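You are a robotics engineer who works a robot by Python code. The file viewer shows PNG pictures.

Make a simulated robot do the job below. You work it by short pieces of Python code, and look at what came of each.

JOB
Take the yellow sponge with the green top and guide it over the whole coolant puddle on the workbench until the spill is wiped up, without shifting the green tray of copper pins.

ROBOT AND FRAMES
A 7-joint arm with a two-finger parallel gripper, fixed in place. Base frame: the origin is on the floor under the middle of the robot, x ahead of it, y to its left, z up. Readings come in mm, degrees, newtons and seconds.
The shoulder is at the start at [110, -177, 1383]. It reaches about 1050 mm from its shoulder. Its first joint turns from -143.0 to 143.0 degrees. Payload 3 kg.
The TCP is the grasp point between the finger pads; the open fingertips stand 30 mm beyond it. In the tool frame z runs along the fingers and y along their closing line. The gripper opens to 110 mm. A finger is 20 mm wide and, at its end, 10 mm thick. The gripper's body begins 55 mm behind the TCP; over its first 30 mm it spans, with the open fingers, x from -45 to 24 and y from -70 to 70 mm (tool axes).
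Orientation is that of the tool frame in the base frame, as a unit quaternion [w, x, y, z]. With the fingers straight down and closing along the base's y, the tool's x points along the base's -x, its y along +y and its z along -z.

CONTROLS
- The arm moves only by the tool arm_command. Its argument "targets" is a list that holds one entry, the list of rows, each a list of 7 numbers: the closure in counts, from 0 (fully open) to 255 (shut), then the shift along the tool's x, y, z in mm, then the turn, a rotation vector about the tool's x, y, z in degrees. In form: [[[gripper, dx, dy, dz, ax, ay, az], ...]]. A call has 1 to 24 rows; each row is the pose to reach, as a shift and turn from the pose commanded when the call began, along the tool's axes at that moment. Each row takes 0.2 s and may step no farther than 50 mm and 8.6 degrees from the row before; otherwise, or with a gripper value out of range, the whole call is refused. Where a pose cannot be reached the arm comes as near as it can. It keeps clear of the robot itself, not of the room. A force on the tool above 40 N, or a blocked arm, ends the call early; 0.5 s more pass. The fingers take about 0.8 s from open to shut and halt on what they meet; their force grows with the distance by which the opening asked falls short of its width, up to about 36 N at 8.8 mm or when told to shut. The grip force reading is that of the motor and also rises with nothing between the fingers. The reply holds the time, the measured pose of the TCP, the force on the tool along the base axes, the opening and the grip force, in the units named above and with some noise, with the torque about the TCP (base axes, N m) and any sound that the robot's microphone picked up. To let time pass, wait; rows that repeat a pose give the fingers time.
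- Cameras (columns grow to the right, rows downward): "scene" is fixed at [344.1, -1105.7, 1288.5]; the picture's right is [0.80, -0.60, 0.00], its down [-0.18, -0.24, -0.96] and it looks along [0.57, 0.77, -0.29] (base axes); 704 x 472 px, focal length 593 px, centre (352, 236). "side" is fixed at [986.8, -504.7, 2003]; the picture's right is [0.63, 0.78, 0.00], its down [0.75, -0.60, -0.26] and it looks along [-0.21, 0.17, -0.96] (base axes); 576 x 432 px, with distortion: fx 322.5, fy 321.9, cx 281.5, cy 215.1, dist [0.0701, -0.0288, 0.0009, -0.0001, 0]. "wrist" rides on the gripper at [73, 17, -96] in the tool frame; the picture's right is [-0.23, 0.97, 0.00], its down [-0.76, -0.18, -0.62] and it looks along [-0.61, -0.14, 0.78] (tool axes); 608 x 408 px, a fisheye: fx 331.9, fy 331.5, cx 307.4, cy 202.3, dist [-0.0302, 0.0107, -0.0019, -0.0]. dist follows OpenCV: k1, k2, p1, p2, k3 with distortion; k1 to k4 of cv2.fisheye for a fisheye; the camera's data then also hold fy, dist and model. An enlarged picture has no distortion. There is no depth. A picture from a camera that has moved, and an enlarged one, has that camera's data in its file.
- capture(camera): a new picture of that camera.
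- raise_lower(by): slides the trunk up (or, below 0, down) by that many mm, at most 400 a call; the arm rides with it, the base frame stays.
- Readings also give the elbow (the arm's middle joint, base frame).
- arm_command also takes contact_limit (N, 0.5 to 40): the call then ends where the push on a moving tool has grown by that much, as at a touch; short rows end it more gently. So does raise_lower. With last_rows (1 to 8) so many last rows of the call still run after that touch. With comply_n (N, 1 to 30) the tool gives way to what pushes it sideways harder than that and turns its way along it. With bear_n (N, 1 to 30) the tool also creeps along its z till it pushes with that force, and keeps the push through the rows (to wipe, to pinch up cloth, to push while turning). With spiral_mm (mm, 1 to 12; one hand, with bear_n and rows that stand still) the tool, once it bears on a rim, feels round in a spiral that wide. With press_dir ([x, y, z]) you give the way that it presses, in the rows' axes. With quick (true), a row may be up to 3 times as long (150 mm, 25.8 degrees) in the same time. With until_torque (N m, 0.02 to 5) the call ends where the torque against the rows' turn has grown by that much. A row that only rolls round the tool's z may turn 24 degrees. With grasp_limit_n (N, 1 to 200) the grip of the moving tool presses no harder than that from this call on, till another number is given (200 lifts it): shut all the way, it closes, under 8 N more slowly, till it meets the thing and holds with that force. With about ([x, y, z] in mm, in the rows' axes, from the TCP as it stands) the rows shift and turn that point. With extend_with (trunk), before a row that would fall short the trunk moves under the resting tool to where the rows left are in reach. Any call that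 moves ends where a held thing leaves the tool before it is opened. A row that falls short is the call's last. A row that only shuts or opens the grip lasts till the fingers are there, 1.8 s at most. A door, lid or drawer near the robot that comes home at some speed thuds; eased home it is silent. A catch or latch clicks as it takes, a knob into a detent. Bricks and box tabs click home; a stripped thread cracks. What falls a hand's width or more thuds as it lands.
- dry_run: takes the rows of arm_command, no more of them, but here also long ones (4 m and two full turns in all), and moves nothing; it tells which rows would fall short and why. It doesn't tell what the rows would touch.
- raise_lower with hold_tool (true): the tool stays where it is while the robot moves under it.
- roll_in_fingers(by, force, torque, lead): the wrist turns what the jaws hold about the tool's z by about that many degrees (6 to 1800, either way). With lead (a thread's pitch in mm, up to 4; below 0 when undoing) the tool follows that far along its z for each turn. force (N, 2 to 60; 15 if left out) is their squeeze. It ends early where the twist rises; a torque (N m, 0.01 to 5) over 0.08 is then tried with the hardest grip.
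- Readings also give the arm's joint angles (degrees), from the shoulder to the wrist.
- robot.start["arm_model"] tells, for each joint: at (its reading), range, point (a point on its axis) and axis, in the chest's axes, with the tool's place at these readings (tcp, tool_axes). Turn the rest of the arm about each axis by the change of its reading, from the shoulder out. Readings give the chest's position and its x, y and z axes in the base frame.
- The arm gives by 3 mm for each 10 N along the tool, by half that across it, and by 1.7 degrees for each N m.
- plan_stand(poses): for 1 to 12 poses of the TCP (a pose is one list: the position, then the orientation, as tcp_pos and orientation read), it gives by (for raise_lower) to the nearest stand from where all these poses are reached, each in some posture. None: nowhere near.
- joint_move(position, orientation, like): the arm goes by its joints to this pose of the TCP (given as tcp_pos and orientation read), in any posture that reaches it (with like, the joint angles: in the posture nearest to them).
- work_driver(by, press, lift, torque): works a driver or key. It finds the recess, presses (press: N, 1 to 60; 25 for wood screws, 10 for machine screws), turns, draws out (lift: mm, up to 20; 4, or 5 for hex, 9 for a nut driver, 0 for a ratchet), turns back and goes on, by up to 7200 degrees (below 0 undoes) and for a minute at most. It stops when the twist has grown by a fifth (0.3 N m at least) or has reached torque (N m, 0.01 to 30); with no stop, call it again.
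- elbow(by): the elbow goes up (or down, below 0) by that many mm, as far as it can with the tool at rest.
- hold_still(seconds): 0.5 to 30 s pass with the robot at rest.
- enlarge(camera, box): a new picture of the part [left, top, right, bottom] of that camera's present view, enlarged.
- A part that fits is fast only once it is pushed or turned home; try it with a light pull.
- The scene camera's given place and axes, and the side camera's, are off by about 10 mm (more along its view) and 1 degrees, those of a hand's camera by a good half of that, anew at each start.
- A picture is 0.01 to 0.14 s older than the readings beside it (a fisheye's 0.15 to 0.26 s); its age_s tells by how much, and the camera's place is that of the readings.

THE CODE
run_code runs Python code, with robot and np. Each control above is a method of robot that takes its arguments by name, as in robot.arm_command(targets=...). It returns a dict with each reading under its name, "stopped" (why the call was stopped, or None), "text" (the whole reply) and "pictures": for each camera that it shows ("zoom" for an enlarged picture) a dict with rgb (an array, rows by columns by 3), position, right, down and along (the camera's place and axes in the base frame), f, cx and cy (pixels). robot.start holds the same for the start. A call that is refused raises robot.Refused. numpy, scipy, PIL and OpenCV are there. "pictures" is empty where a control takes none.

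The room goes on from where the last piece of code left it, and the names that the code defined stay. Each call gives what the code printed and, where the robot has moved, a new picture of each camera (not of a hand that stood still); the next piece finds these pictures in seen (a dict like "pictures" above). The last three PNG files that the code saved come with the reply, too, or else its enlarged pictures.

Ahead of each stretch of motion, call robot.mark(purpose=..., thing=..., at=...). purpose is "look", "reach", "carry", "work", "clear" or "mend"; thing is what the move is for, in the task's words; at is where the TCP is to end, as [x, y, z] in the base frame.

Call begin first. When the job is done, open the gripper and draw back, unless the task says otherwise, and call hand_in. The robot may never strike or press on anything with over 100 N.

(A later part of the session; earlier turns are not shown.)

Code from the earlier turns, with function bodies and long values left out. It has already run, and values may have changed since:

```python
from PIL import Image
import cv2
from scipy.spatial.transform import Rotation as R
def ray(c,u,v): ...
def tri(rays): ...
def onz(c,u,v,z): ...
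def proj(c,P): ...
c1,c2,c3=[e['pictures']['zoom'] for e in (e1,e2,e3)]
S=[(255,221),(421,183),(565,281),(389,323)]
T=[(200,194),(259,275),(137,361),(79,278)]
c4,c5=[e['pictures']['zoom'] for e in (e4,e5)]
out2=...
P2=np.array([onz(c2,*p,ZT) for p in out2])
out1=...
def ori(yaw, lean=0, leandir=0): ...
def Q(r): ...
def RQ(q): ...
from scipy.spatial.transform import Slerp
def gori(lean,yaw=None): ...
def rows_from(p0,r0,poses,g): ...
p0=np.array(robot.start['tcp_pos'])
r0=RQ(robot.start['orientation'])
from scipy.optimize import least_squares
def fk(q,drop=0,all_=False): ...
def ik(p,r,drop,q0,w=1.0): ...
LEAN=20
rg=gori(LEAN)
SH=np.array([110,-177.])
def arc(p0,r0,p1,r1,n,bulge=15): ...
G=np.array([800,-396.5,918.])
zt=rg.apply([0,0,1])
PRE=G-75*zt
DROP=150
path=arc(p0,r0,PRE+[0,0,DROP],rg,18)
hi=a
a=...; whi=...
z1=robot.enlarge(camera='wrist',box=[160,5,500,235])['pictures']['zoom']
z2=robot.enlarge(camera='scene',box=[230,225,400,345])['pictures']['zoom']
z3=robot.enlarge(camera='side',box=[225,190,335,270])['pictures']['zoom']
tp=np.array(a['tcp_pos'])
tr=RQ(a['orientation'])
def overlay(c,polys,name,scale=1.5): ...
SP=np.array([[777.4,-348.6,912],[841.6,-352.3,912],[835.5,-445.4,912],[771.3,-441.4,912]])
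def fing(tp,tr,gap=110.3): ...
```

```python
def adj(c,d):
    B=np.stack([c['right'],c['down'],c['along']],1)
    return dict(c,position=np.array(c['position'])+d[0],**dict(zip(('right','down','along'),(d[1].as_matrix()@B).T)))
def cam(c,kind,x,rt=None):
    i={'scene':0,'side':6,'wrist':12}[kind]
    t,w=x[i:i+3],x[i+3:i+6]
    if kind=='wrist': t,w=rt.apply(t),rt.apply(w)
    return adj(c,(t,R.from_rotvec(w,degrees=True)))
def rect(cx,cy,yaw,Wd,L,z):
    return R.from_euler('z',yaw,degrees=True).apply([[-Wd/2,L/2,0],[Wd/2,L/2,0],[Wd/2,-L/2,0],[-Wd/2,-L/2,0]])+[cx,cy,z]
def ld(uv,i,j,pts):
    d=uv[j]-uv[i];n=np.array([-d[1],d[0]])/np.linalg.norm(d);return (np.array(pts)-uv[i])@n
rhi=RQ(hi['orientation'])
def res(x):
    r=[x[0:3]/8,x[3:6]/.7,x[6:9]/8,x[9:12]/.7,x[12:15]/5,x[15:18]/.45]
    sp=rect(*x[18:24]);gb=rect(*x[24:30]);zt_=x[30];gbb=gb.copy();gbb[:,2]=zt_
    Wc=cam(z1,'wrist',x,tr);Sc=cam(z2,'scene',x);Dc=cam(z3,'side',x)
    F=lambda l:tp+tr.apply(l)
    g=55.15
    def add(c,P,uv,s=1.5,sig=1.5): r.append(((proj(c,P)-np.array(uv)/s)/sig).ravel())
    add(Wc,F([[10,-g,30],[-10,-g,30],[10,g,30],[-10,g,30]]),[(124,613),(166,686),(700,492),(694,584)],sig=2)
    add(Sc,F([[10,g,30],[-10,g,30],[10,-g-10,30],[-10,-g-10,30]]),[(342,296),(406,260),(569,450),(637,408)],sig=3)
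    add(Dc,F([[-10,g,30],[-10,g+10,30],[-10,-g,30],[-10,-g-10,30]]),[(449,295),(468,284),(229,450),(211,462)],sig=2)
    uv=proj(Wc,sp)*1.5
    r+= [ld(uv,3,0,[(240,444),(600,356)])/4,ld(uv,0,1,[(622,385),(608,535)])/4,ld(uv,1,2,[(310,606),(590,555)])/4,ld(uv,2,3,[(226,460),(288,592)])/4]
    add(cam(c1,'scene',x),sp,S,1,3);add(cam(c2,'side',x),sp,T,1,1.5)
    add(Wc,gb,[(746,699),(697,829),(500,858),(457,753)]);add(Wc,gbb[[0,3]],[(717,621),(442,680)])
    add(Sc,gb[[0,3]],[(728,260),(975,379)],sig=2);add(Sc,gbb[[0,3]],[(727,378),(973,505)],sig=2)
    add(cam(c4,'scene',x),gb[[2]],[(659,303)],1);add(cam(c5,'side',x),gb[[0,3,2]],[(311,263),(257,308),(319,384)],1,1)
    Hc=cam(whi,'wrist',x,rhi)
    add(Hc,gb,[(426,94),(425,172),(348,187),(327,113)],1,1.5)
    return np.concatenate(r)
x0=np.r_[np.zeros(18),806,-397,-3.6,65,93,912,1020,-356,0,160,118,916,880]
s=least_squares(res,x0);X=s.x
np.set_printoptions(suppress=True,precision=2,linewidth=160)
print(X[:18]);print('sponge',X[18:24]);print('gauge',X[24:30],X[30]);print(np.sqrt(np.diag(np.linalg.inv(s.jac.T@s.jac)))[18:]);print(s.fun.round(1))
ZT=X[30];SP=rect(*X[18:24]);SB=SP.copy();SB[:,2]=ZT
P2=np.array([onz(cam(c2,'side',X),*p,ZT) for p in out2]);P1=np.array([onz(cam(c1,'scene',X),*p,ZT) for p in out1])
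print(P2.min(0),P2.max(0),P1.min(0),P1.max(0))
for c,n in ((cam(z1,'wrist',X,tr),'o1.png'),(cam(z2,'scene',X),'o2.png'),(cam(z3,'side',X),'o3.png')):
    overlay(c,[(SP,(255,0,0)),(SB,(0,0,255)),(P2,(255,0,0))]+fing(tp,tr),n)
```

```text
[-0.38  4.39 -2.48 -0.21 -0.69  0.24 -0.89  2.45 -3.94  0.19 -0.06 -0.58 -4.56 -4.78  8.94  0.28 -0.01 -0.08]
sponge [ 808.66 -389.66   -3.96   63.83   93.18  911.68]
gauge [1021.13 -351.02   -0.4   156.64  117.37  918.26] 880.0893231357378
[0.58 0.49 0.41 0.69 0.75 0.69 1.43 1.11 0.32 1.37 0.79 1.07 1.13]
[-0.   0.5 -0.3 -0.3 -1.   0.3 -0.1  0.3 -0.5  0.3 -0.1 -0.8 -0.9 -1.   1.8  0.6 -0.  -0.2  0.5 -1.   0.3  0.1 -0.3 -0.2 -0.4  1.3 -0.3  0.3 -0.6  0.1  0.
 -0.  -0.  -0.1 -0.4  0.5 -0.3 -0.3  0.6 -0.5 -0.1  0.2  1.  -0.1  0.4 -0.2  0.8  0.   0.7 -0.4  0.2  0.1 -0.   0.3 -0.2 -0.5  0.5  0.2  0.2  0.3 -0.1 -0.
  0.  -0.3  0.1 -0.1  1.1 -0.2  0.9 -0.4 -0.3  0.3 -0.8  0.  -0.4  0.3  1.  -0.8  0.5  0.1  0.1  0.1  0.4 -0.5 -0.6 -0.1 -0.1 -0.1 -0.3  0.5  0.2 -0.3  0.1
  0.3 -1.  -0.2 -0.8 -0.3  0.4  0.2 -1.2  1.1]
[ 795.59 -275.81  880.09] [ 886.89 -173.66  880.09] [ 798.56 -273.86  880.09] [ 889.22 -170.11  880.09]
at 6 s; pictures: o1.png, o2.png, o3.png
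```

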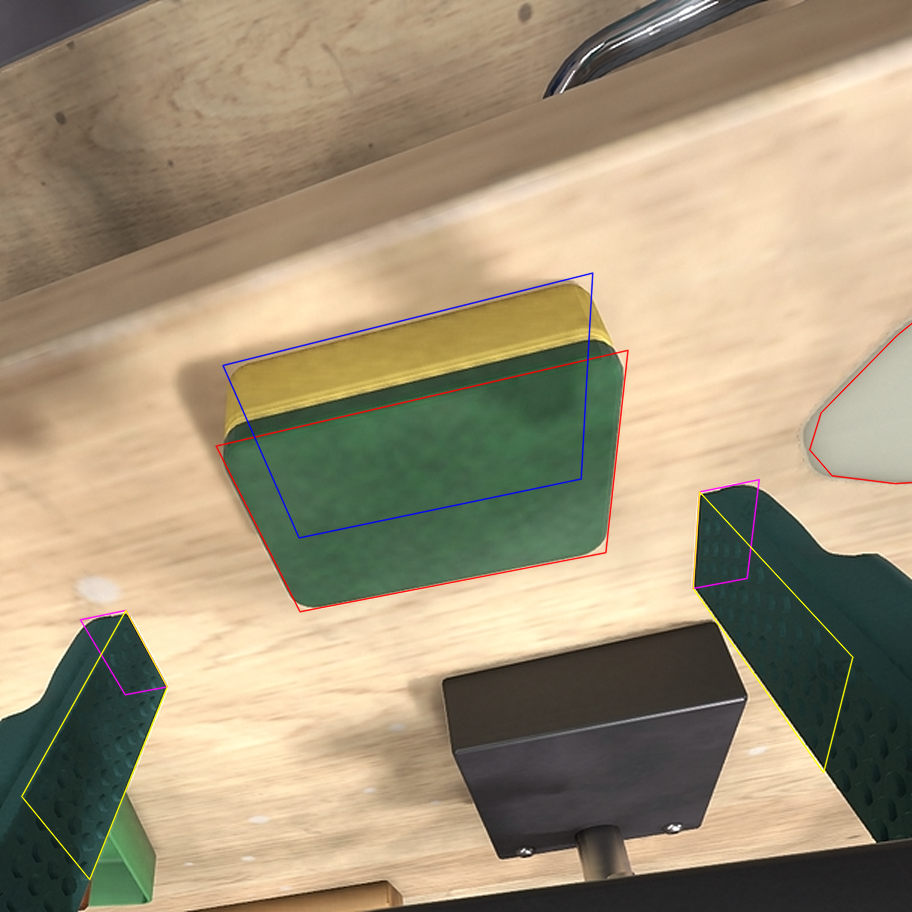

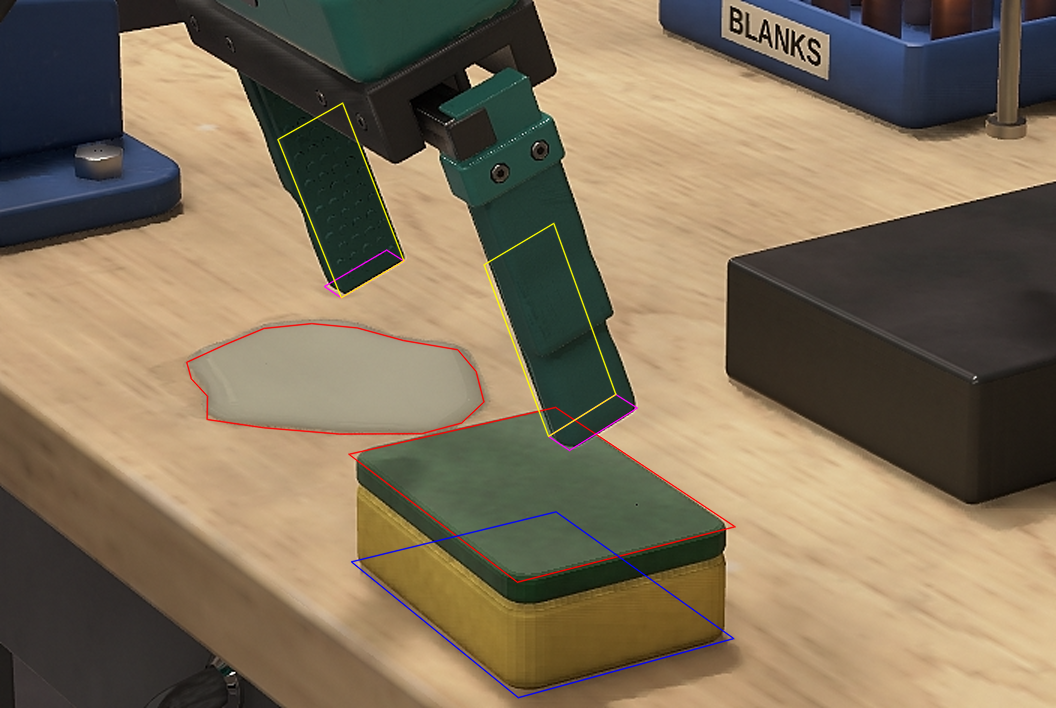

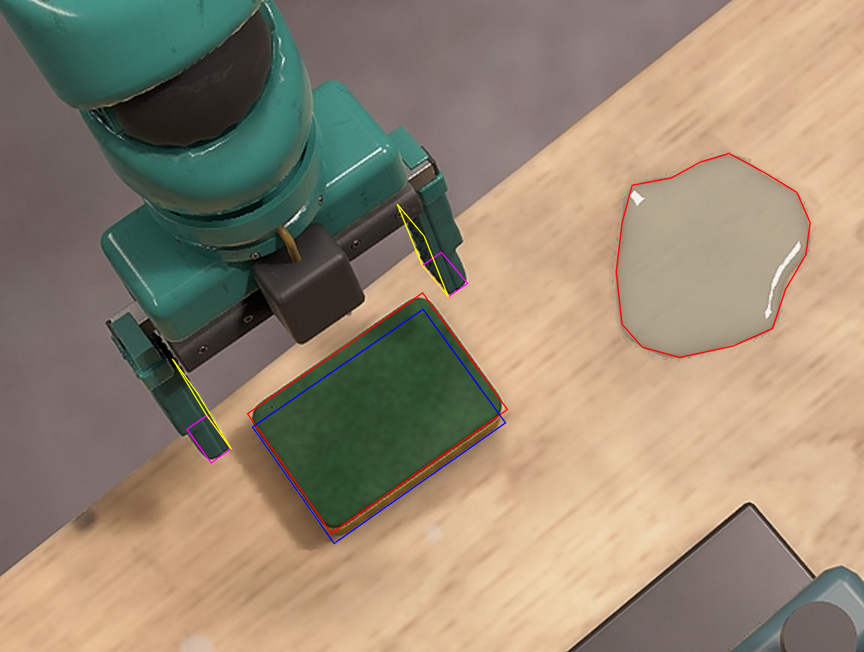

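```python
cp=PRE.copy();cr=rg
YAW=-3.9;rg=gori(LEAN);zt=rg.apply([0,0,1])
G=np.array([801.5,-389.2,920.5])
robot.mark(purpose='reach',thing='yellow sponge with the green top',at=G.tolist())
off=cp-(G-72*zt)
path=[(G-d*zt+off*k,rg) for d,k in ((64,.55),(50,.15),(34,0),(19,0),(8,0),(2,0),(0,0),(0,0))]
a=robot.arm_command(targets=[rows_from(cp,cr,path,[0]*7+[255])],grasp_limit_n=24)
print(a['text']);cp,cr=G.copy(),rg
z2=robot.enlarge(camera='scene',box=[240,255,370,355])['pictures']['zoom']
```

```text
time_s: 11.8
tcp_pos: [802.4, -389.0, 920.1]
orientation: [0.174, 0.035, 0.984, -0.003]
force: [0.2, -0.8, 3.3]
wrist_torque: [0.05, -0.01, -0.02]
finger_gap: 41.3
grasp_force: 14.8
joint angles: [58.5, 31.5, -26.6, 4.3, 4.0, -29.9, 0.1]
elbow: [505.8, -367.0, 1114.8]
joints allow a turn about the tool's z of: [180.0, -170.0]
trunk travel left (down, up): [-540.0, 350.0]
chest position: [0.5, -3.7, 1149.1]
chest axes: [[1.0, 0.0, -0.0018], [0.0, 1.0, 0.0022], [0.0018, -0.0022, 1.0]]
at 12 s; pictures: scene, wrist, side, 107_zoom.png
```

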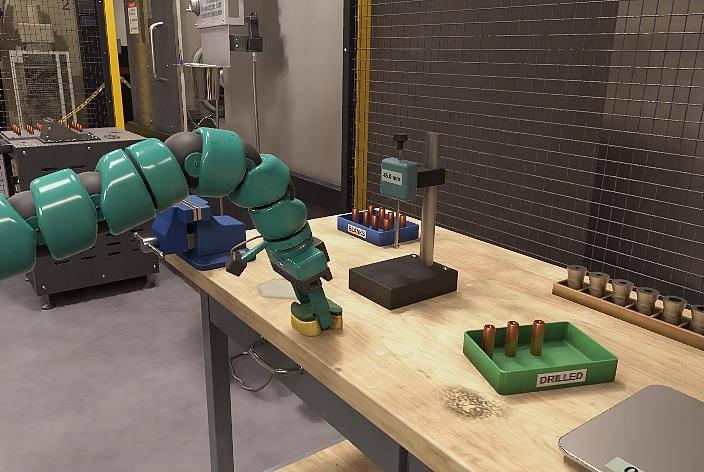

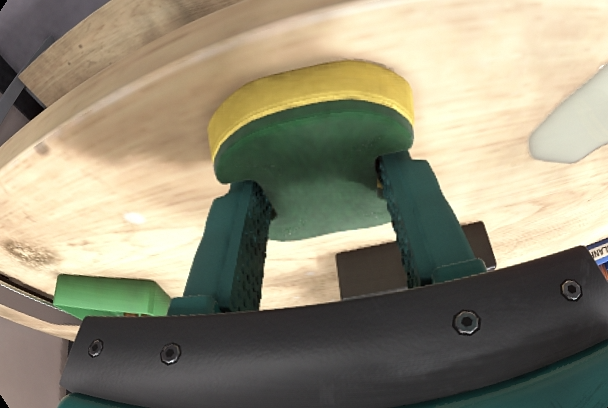

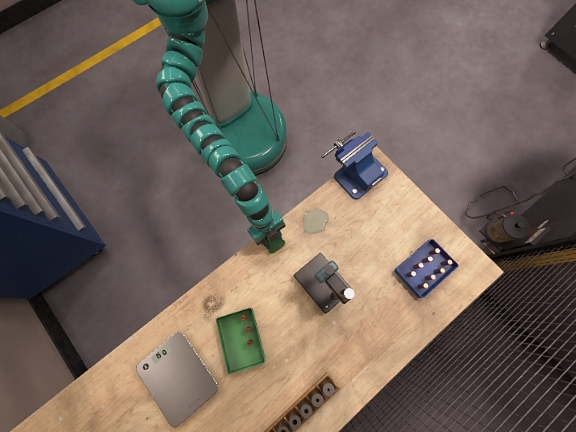

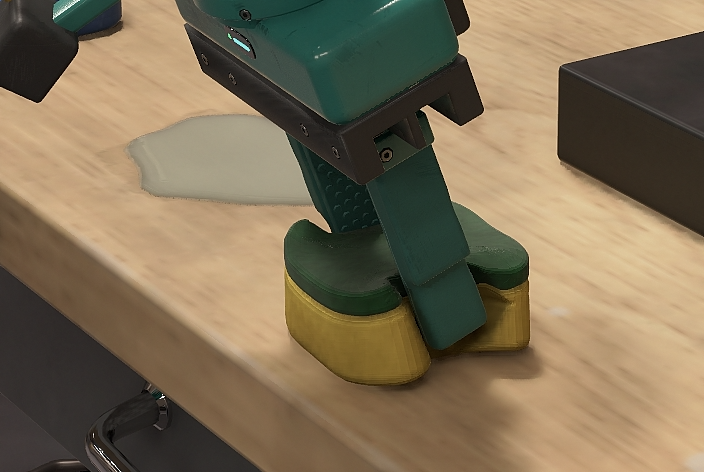

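```python
robot.mark(purpose='reach',thing='yellow sponge with the green top',at=G.tolist())
GR=93
a=robot.arm_command(targets=[[[GR,0,0,0,0,0,0]]])
print(a['text'])
z2=robot.enlarge(camera='scene',box=[240,255,370,355])['pictures']['zoom']
```

```text
time_s: 13.3
tcp_pos: [801.2, -388.2, 920.2]
orientation: [0.172, 0.035, 0.985, -0.006]
force: [0.2, -1.1, 0.5]
mean force: [0.28, 0.16, 1.83]
wrist_torque: [-0.04, -0.04, -0.01]
finger_gap: 71.7
grasp_force: 6.0
joint angles: [58.8, 31.5, -26.9, 4.3, 3.7, -30.0, 0.4]
elbow: [500.4, -366.7, 1118.3]
joints allow a turn about the tool's z of: [180.0, -170.0]
trunk travel left (down, up): [-540.0, 350.0]
chest position: [0.8, -3.9, 1149.0]
chest axes: [[1.0, 0.0, -0.0021], [0.0, 1.0, 0.0023], [0.0021, -0.0023, 1.0]]
at 13 s; pictures: scene, wrist, side, 110_zoom.png
```

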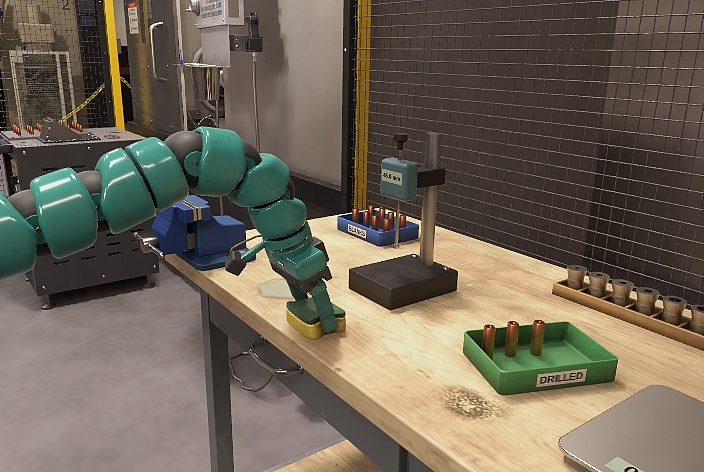

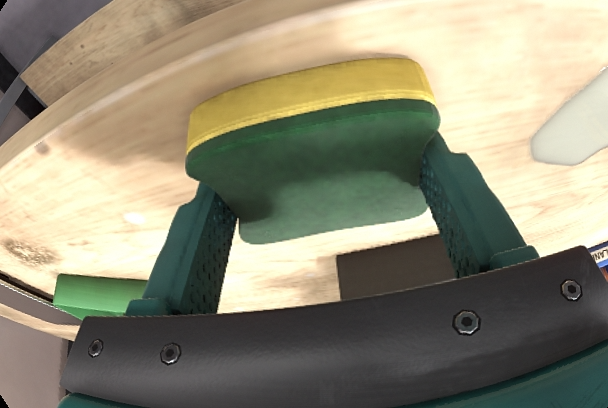

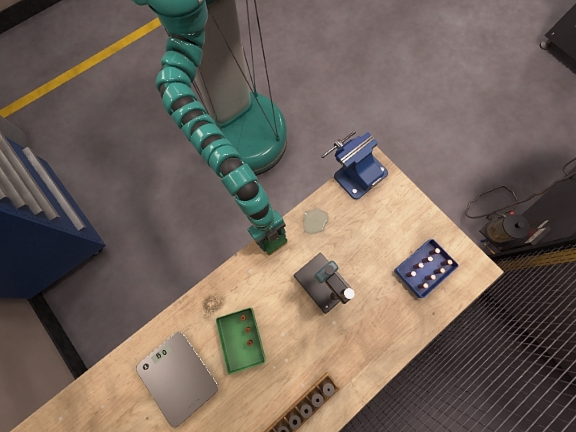

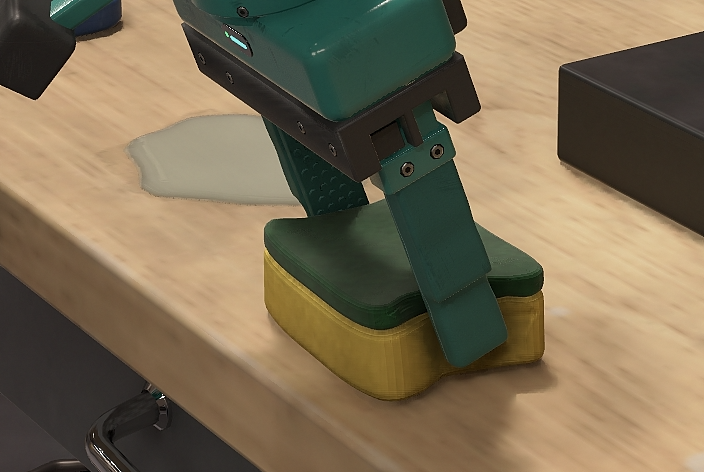

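```python
from scipy.interpolate import PchipInterpolator
def curve(pts,step):
    pts=np.array(pts,float);t=np.r_[0,np.cumsum(np.linalg.norm(np.diff(pts,axis=0),axis=1))]
    D=PchipInterpolator(t,pts)(np.linspace(0,t[-1],500));L=np.r_[0,np.cumsum(np.linalg.norm(np.diff(D,axis=0),axis=1))]
    n=int(np.ceil(L[-1]/step));return [np.array([np.interp(s,L,D[:,k]) for k in range(3)]) for s in np.linspace(0,L[-1],n+1)[1:]]
def go(pts,g,**kw):
    global cp,a
    rows=rows_from(cp,cr,[(p,cr) for p in pts],g)
    d=robot.dry_run(targets=[rows])['text']
    assert 'every row' in d,d
    a=robot.arm_command(targets=[rows],**kw);print(a['text'])
    cp=np.array(pts[-1],float) if not a['stopped'] else np.array(a['tcp_pos'])
    return a
ZW=917.5
pts=curve([cp,[807,-360,918],[811,-325,ZW],[811,-183,ZW]],9);print(len(pts))
robot.mark(purpose='work',thing='coolant puddle',at=pts[-1].tolist())
go(pts,GR)
z2=robot.enlarge(camera='scene',box=[220,235,350,335])['pictures']['zoom']
z3=robot.enlarge(camera='side',box=[265,180,365,260])['pictures']['zoom']
```

```text
24
time_s: 19.0
tcp_pos: [808.7, -180.9, 917.0]
orientation: [0.172, 0.034, 0.985, -0.006]
force: [0.2, -1.1, 1.7]
wrist_torque: [-0.02, -0.02, -0.02]
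finger_gap: 71.8
grasp_force: 6.0
joint angles: [49.2, 31.8, -33.1, 4.3, -2.4, -30.3, 21.3]
elbow: [517.7, -235.6, 1115.7]
joints allow a turn about the tool's z of: [170.0, -190.0]
trunk travel left (down, up): [-540.0, 350.0]
chest position: [2.4, -1.1, 1149.1]
chest axes: [[1.0, 0.0, -0.0021], [0.0, 1.0, 0.0018], [0.0021, -0.0018, 1.0]]
at 19 s; pictures: scene, wrist, side, 114_zoom.png, 115_zoom.png
```

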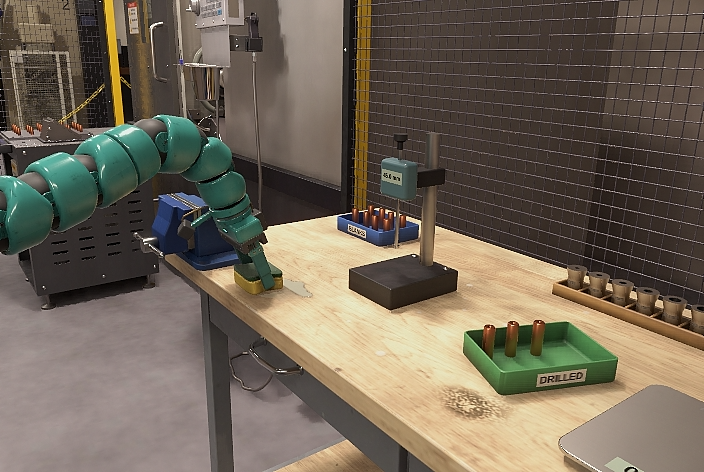

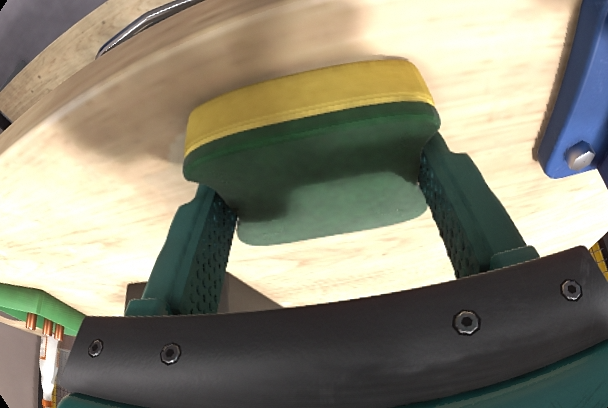

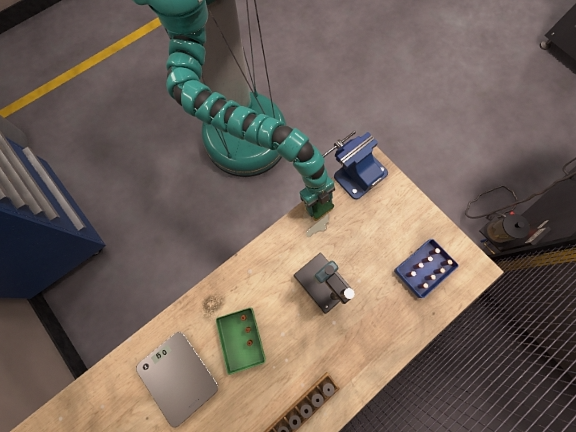

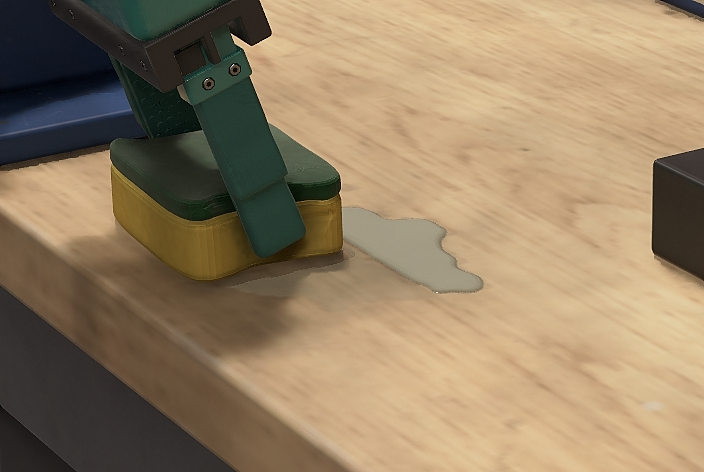

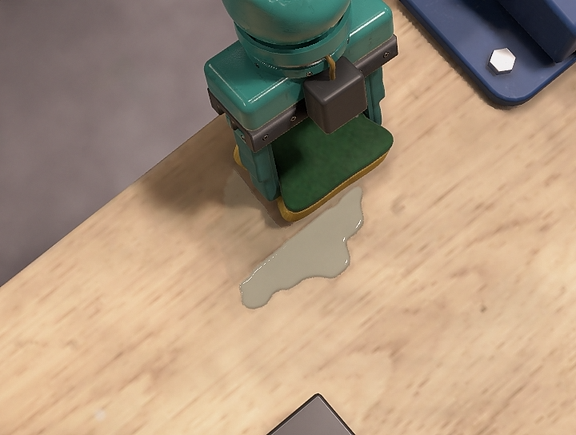

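```python
D=cam(z3,'side',X)
print(np.array([onz(D,*p,ZT) for p in [(240,288),(245,305),(260,307),(300,280),(340,275),(350,255),(362,225),(358,187),(228,178),(222,200)]]).round())
def ortho(c,box=(740,940,-450,-90),k=3):
    xs=np.arange(box[0],box[1],1/k);ys=np.arange(box[2],box[3],1/k)
    XX,YY=np.meshgrid(xs,ys,indexing='ij');uv=proj(c,np.stack([XX.ravel(),YY.ravel(),np.full(XX.size,ZT)],1)).reshape(*XX.shape,2).astype(np.float32)
    im=cv2.remap(np.ascontiguousarray(c['rgb']),uv[...,0],uv[...,1],cv2.INTER_CUBIC)
    for x in range(760,box[1],20): cv2.putText(im,'-'+' '+str(x),(0,int((x-box[0])*k)+4),0,.4,(0,0,255))
    for y in range(-440,box[3],40): cv2.putText(im,'|'+str(y),(int((y-box[2])*k)-2,12),0,.4,(0,0,255))
    return im
Image.fromarray(ortho(D)).save('a.png');Image.fromarray(ortho(cam(z2,'scene',X))).save('b.png')
```

```text
[[ 856. -278.  880.]
 [ 866. -283.  880.]
 [ 874. -277.  880.]
 [ 876. -245.  880.]
 [ 891. -222.  880.]
 [ 885. -208.  880.]
 [ 874. -189.  880.]
 [ 853. -173.  880.]
 [ 794. -236.  880.]
 [ 803. -249.  880.]]
at 19 s; pictures: a.png, b.png
```

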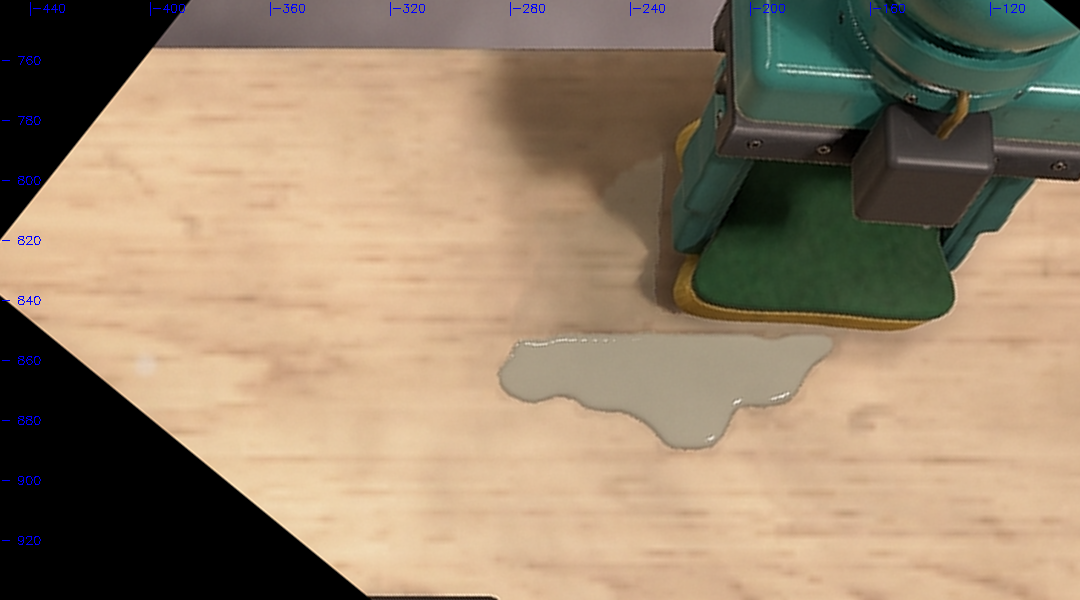

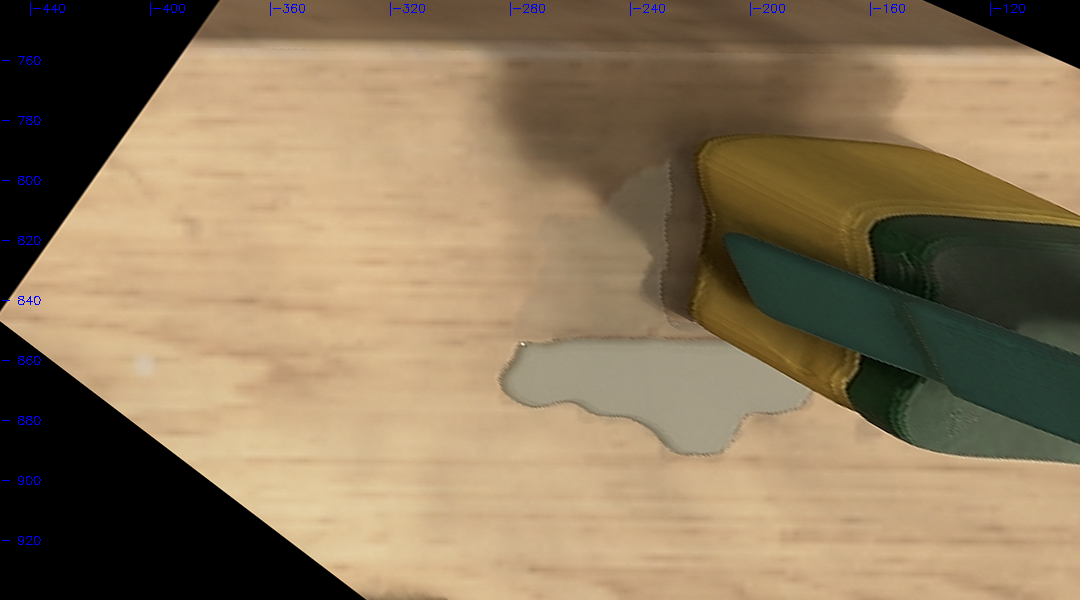

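```python
ZW=916
pts=curve([cp,[820,-167,ZW],[840,-161,ZW],[858,-170,ZW],[864,-192,ZW],[864,-260,ZW],[858,-322,ZW]],9);print(len(pts))
robot.mark(purpose='work',thing='coolant puddle',at=pts[-1].tolist())
go(pts,GR)
z2=robot.enlarge(camera='scene',box=[220,245,370,345])['pictures']['zoom']
z3=robot.enlarge(camera='side',box=[265,180,365,260])['pictures']['zoom']
Image.fromarray(ortho(cam(z3,'side',X))).save('a.png');Image.fromarray(ortho(cam(z2,'scene',X))).save('b.png');Image.fromarray(z2['rgb']).save('c.png')
```

```text
24
time_s: 24.2
tcp_pos: [858.3, -319.7, 916.6]
orientation: [0.172, 0.034, 0.984, -0.003]
force: [0.6, 2.5, 4.2]
wrist_torque: [0.11, -0.06, 0.0]
finger_gap: 72.2
grasp_force: 6.5
joint angles: [33.1, 31.5, -14.5, 3.8, 2.3, -29.7, 0.6]
elbow: [557.6, -301.6, 1114.1]
joints allow a turn about the tool's z of: [180.0, -170.0]
trunk travel left (down, up): [-540.0, 350.0]
chest position: [3.3, -3.2, 1147.7]
chest axes: [[1.0, 0.0, -0.0021], [0.0, 1.0, 0.0017], [0.0021, -0.0017, 1.0]]
at 24 s; pictures: scene, wrist, side, a.png, b.png, c.png
```

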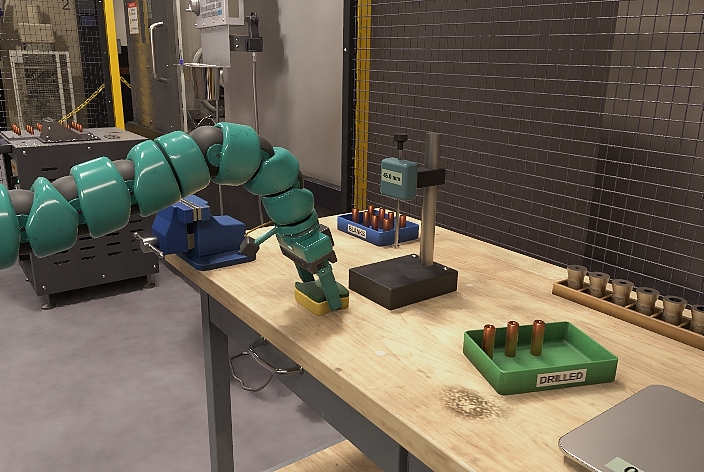

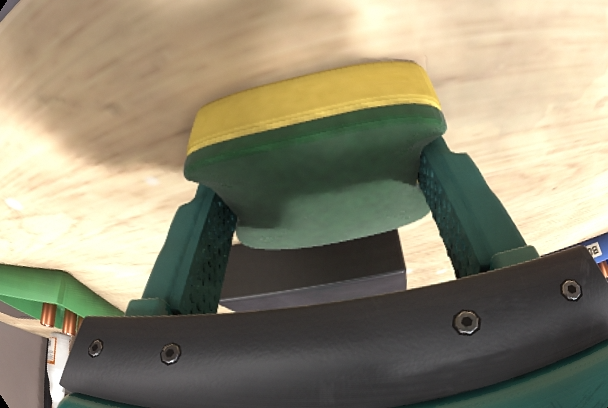

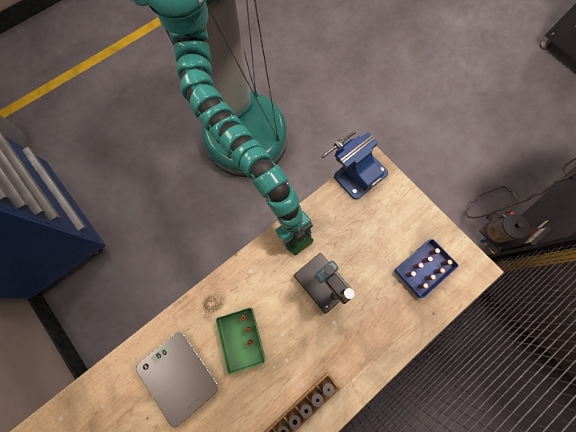

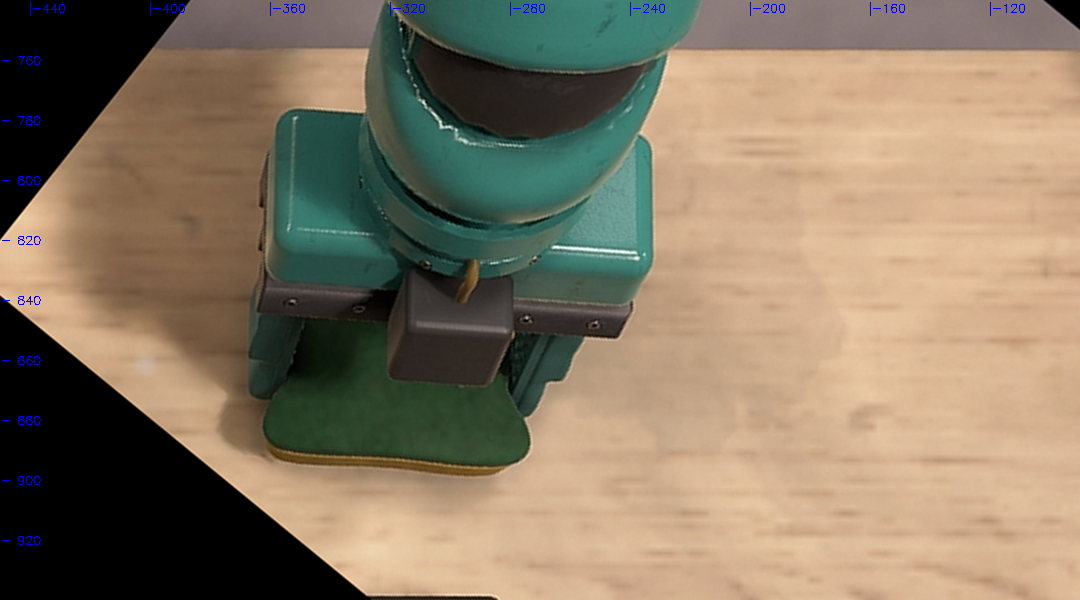

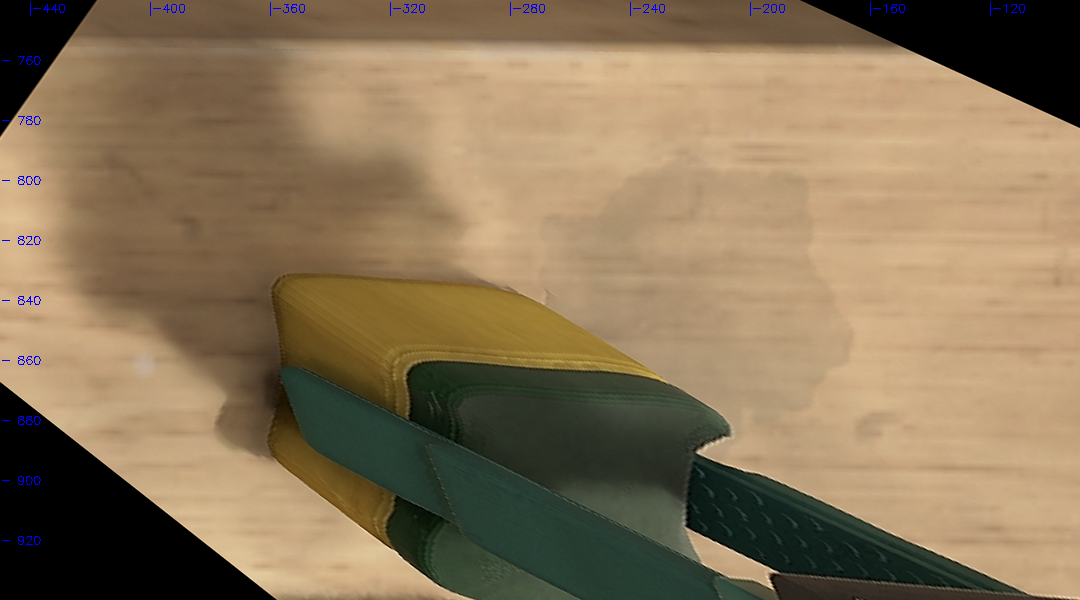

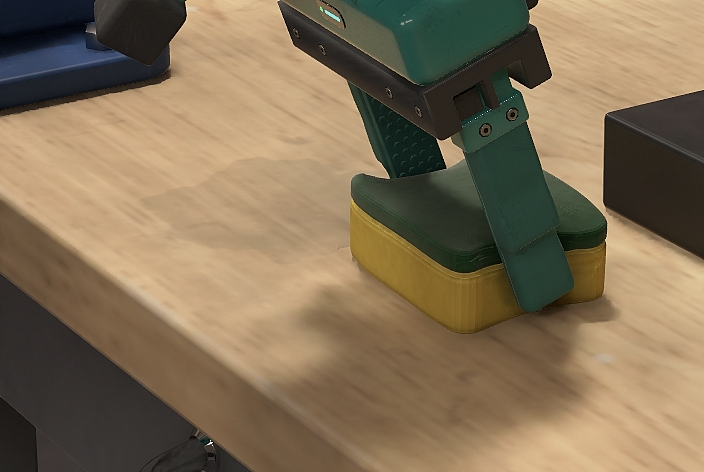

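```python
after1=z2
pts=curve([cp,[830,-308,ZW],[813,-280,ZW],[811,-240,ZW],[811,-190,ZW],[820,-167,ZW],[840,-160,ZW],[858,-170,ZW],[864,-192,ZW],[864,-260,ZW],[855,-310,ZW],[838,-345,ZW]],10);print(len(pts))
robot.mark(purpose='work',thing='coolant puddle',at=pts[-1].tolist())
n=len(pts)//2
go(pts[:n],GR)
if not a['stopped']: go(pts[n:],GR)
z2=robot.enlarge(camera='scene',box=[220,245,370,345])['pictures']['zoom']
z3=robot.enlarge(camera='side',box=[265,180,365,260])['pictures']['zoom']
Image.fromarray(ortho(cam(z3,'side',X))).save('a.png');Image.fromarray(ortho(cam(z2,'scene',X))).save('b.png');Image.fromarray(z2['rgb']).save('c.png')
```

```text
41
time_s: 28.6
tcp_pos: [836.2, -158.3, 915.9]
orientation: [0.171, 0.035, 0.985, -0.006]
force: [-1.0, 0.0, 1.8]
wrist_torque: [-0.01, 0.05, -0.02]
finger_gap: 72.1
grasp_force: 6.7
joint angles: [34.9, 29.9, -25.6, 6.2, -7.3, -32.0, 18.4]
elbow: [544.2, -203.1, 1098.8]
joints allow a turn about the tool's z of: [160.0, -190.0]
trunk travel left (down, up): [-540.0, 350.0]
chest position: [3.1, -1.6, 1149.1]
chest axes: [[1.0, -0.0002, -0.0021], [0.0002, 1.0, 0.0014], [0.0021, -0.0014, 1.0]]
time_s: 33.2
tcp_pos: [836.0, -344.2, 917.1]
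orientation: [0.174, 0.035, 0.984, -0.004]
force: [1.4, 2.1, 3.7]
wrist_torque: [0.04, -0.06, 0.02]
finger_gap: 72.1
grasp_force: 5.8
joint angles: [39.9, 29.2, -17.8, 7.3, -1.0, -32.4, -0.8]
elbow: [543.3, -315.9, 1089.2]
joints allow a turn about the tool's z of: [180.0, -170.0]
trunk travel left (down, up): [-540.0, 350.0]
chest position: [2.4, -1.7, 1146.1]
chest axes: [[1.0, 0.0001, -0.0021], [-0.0001, 1.0, 0.0019], [0.0021, -0.0019, 1.0]]
at 33 s; pictures: scene, wrist, side, a.png, b.png, c.png
```

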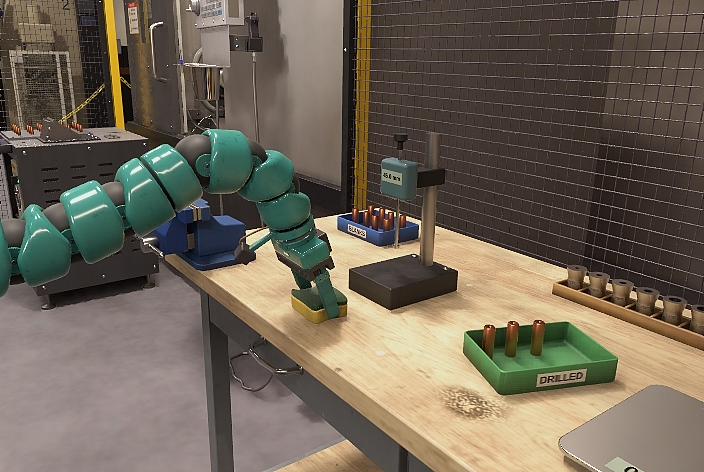

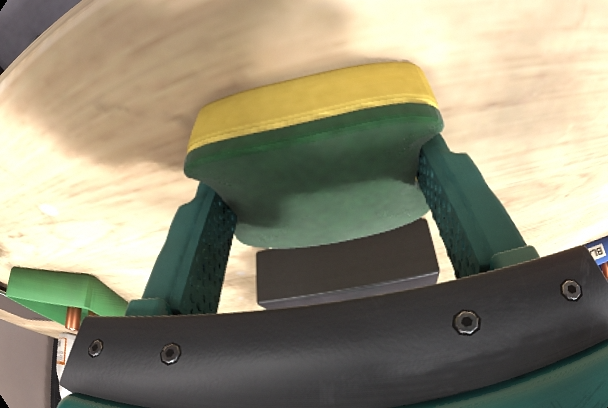

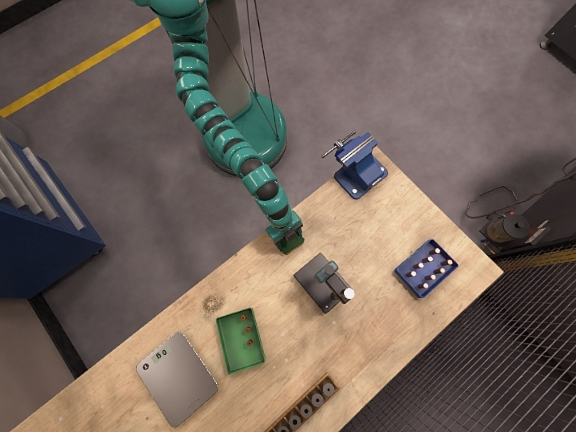

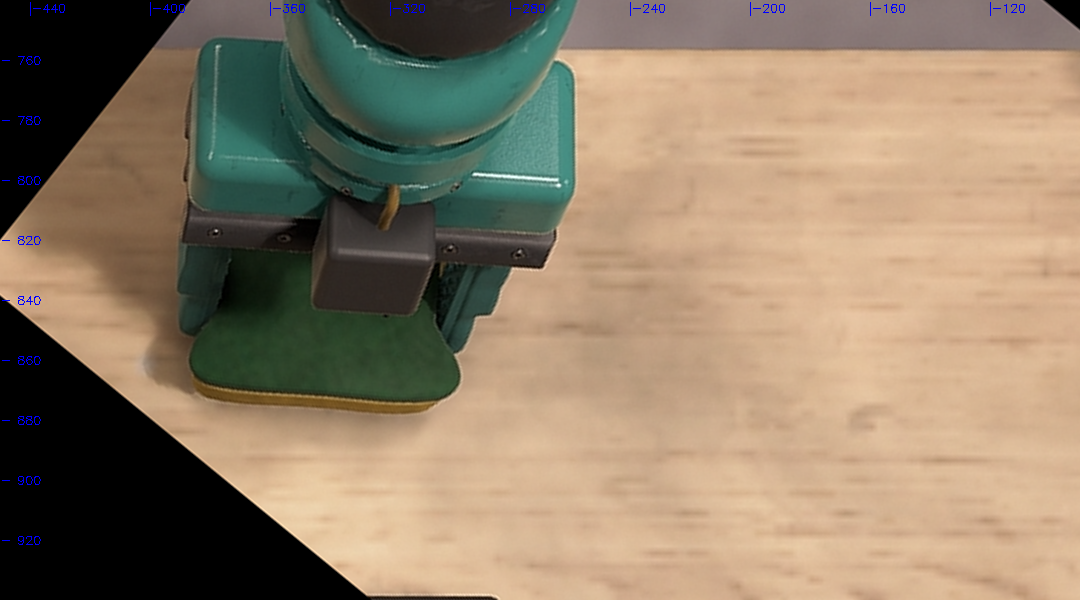

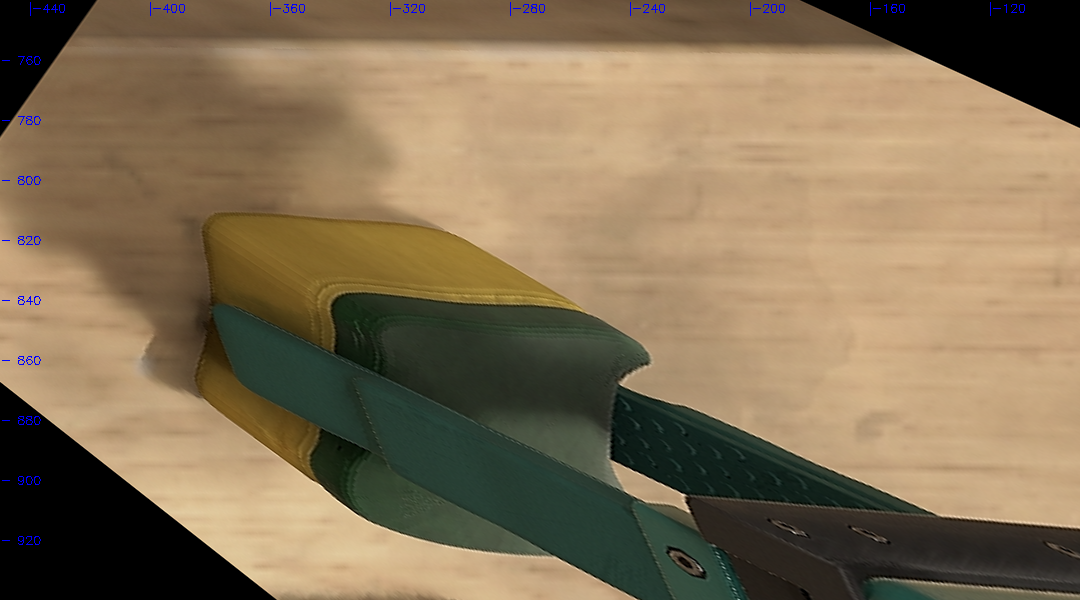

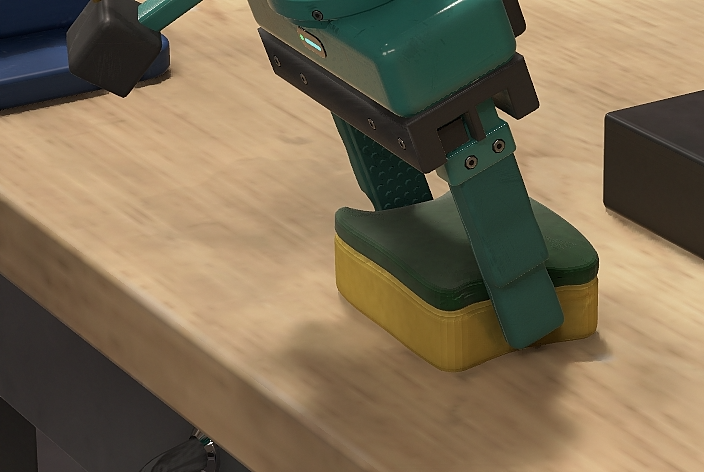

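```python
HOME=G+[1,0,-1]
robot.mark(purpose='carry',thing='yellow sponge with the green top',at=HOME.tolist())
pts=curve([cp,[833,-351,929],[820,-367,934],[806,-385,929],HOME],12)
go(pts,GR)
z2=robot.enlarge(camera='scene',box=[220,245,370,345])['pictures']['zoom']
z3=robot.enlarge(camera='side',box=[265,180,365,260])['pictures']['zoom']
z4=robot.enlarge(camera='wrist',box=[440,20,608,240])['pictures']['zoom']
```

```text
time_s: 35.4
tcp_pos: [802.4, -389.1, 921.0]
orientation: [0.173, 0.033, 0.984, -0.003]
force: [-0.6, 0.0, 0.7]
wrist_torque: [-0.01, -0.01, 0.0]
finger_gap: 71.0
grasp_force: 6.9
joint angles: [55.9, 29.9, -25.2, 6.3, 0.5, -31.7, -1.5]
elbow: [504.2, -362.3, 1099.8]
joints allow a turn about the tool's z of: [180.0, -170.0]
trunk travel left (down, up): [-540.0, 350.0]
chest position: [2.0, -3.0, 1149.3]
chest axes: [[1.0, -0.0001, -0.0021], [0.0001, 1.0, 0.0023], [0.0021, -0.0023, 1.0]]
at 35 s; pictures: scene, wrist, side, 131_zoom.png, 132_zoom.png, 133_zoom.png
```

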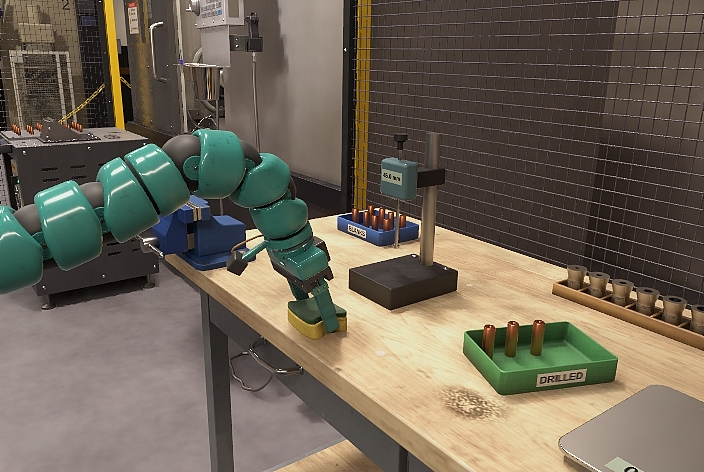

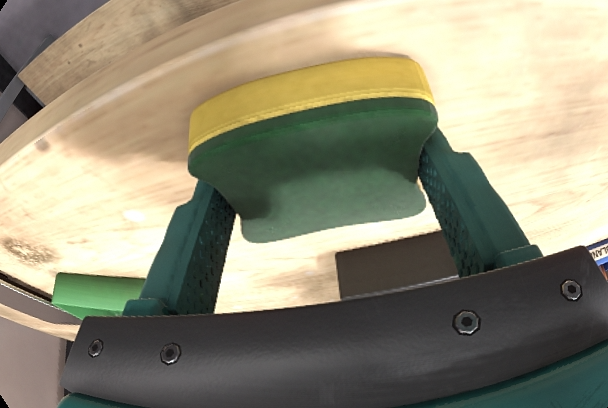

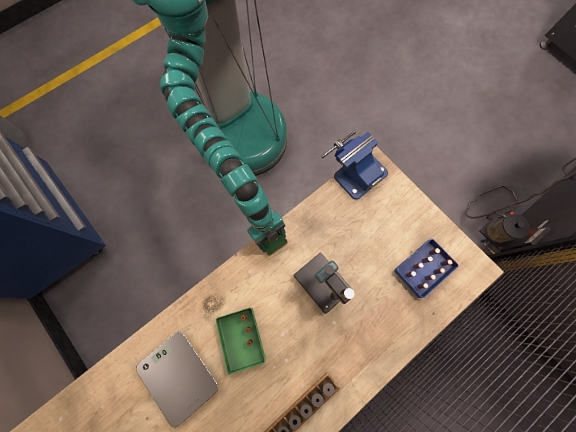

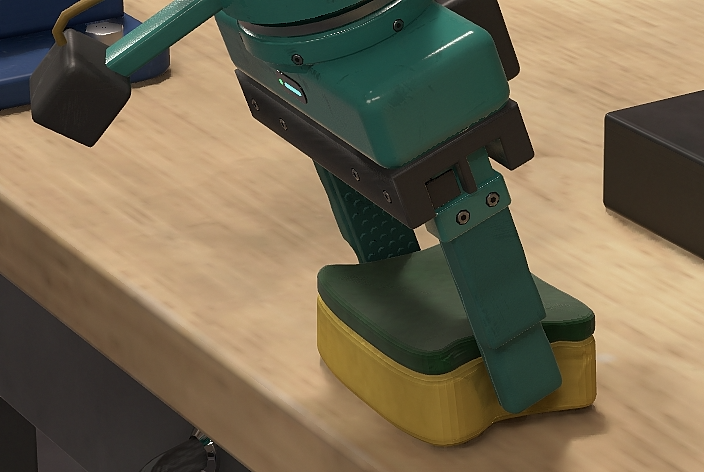

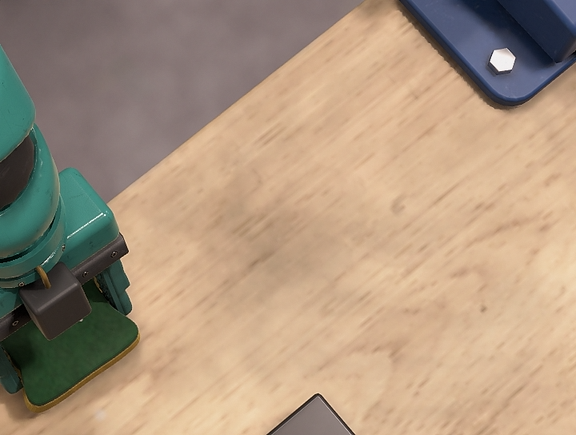

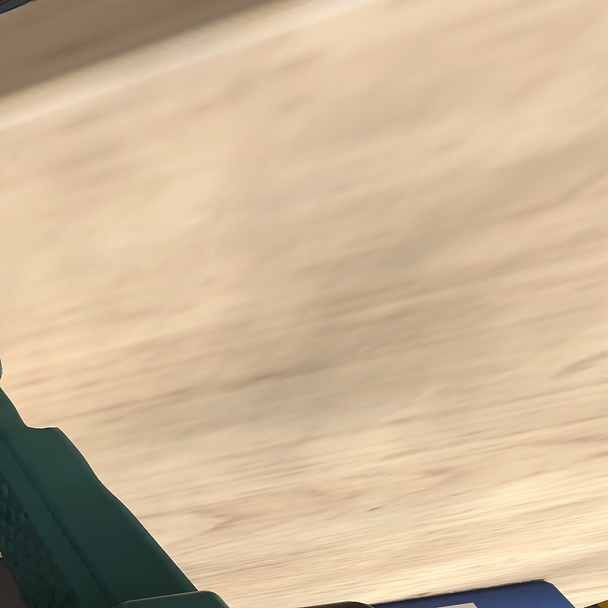

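```python
END=cp-115*zt
robot.mark(purpose='clear',thing='yellow sponge with the green top',at=END.tolist())
go([cp.copy()]+[cp-d*zt for d in (6,20,42,68,92,108,115)],0)
z2=robot.enlarge(camera='scene',box=[240,255,370,355])['pictures']['zoom']
z3=robot.enlarge(camera='side',box=[245,190,345,270])['pictures']['zoom']
now=robot.capture(camera='scene')['pictures']['scene']['rgb'];st=robot.start['pictures']['scene']['rgb']
g=lambda im:cv2.cvtColor(np.ascontiguousarray(im[305:405,450:630]),cv2.COLOR_RGB2GRAY).astype(np.float32)
print('tray shift px',cv2.phaseCorrelate(g(st),g(now)))
```

```text
time_s: 37.8
tcp_pos: [761.4, -385.2, 1026.2]
orientation: [0.174, 0.035, 0.984, -0.005]
force: [0.0, 0.5, -0.6]
wrist_torque: [0.0, -0.01, 0.02]
finger_gap: 109.9
grasp_force: 0.1
joint angles: [62.0, 32.3, -27.9, 9.7, 6.7, -37.4, 2.2]
elbow: [478.2, -372.0, 1159.2]
joints allow a turn about the tool's z of: [170.0, -170.0]
trunk travel left (down, up): [-540.0, 350.0]
chest position: [3.3, -2.1, 1146.3]
chest axes: [[1.0, -0.0001, -0.0019], [0.0001, 1.0, 0.0024], [0.0019, -0.0024, 1.0]]
tray shift px ((0.003186806079327198, 0.016471529885720315), 0.9995959416495429)
at 38 s; pictures: scene, wrist, side, 137_zoom.png, 138_zoom.png
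```

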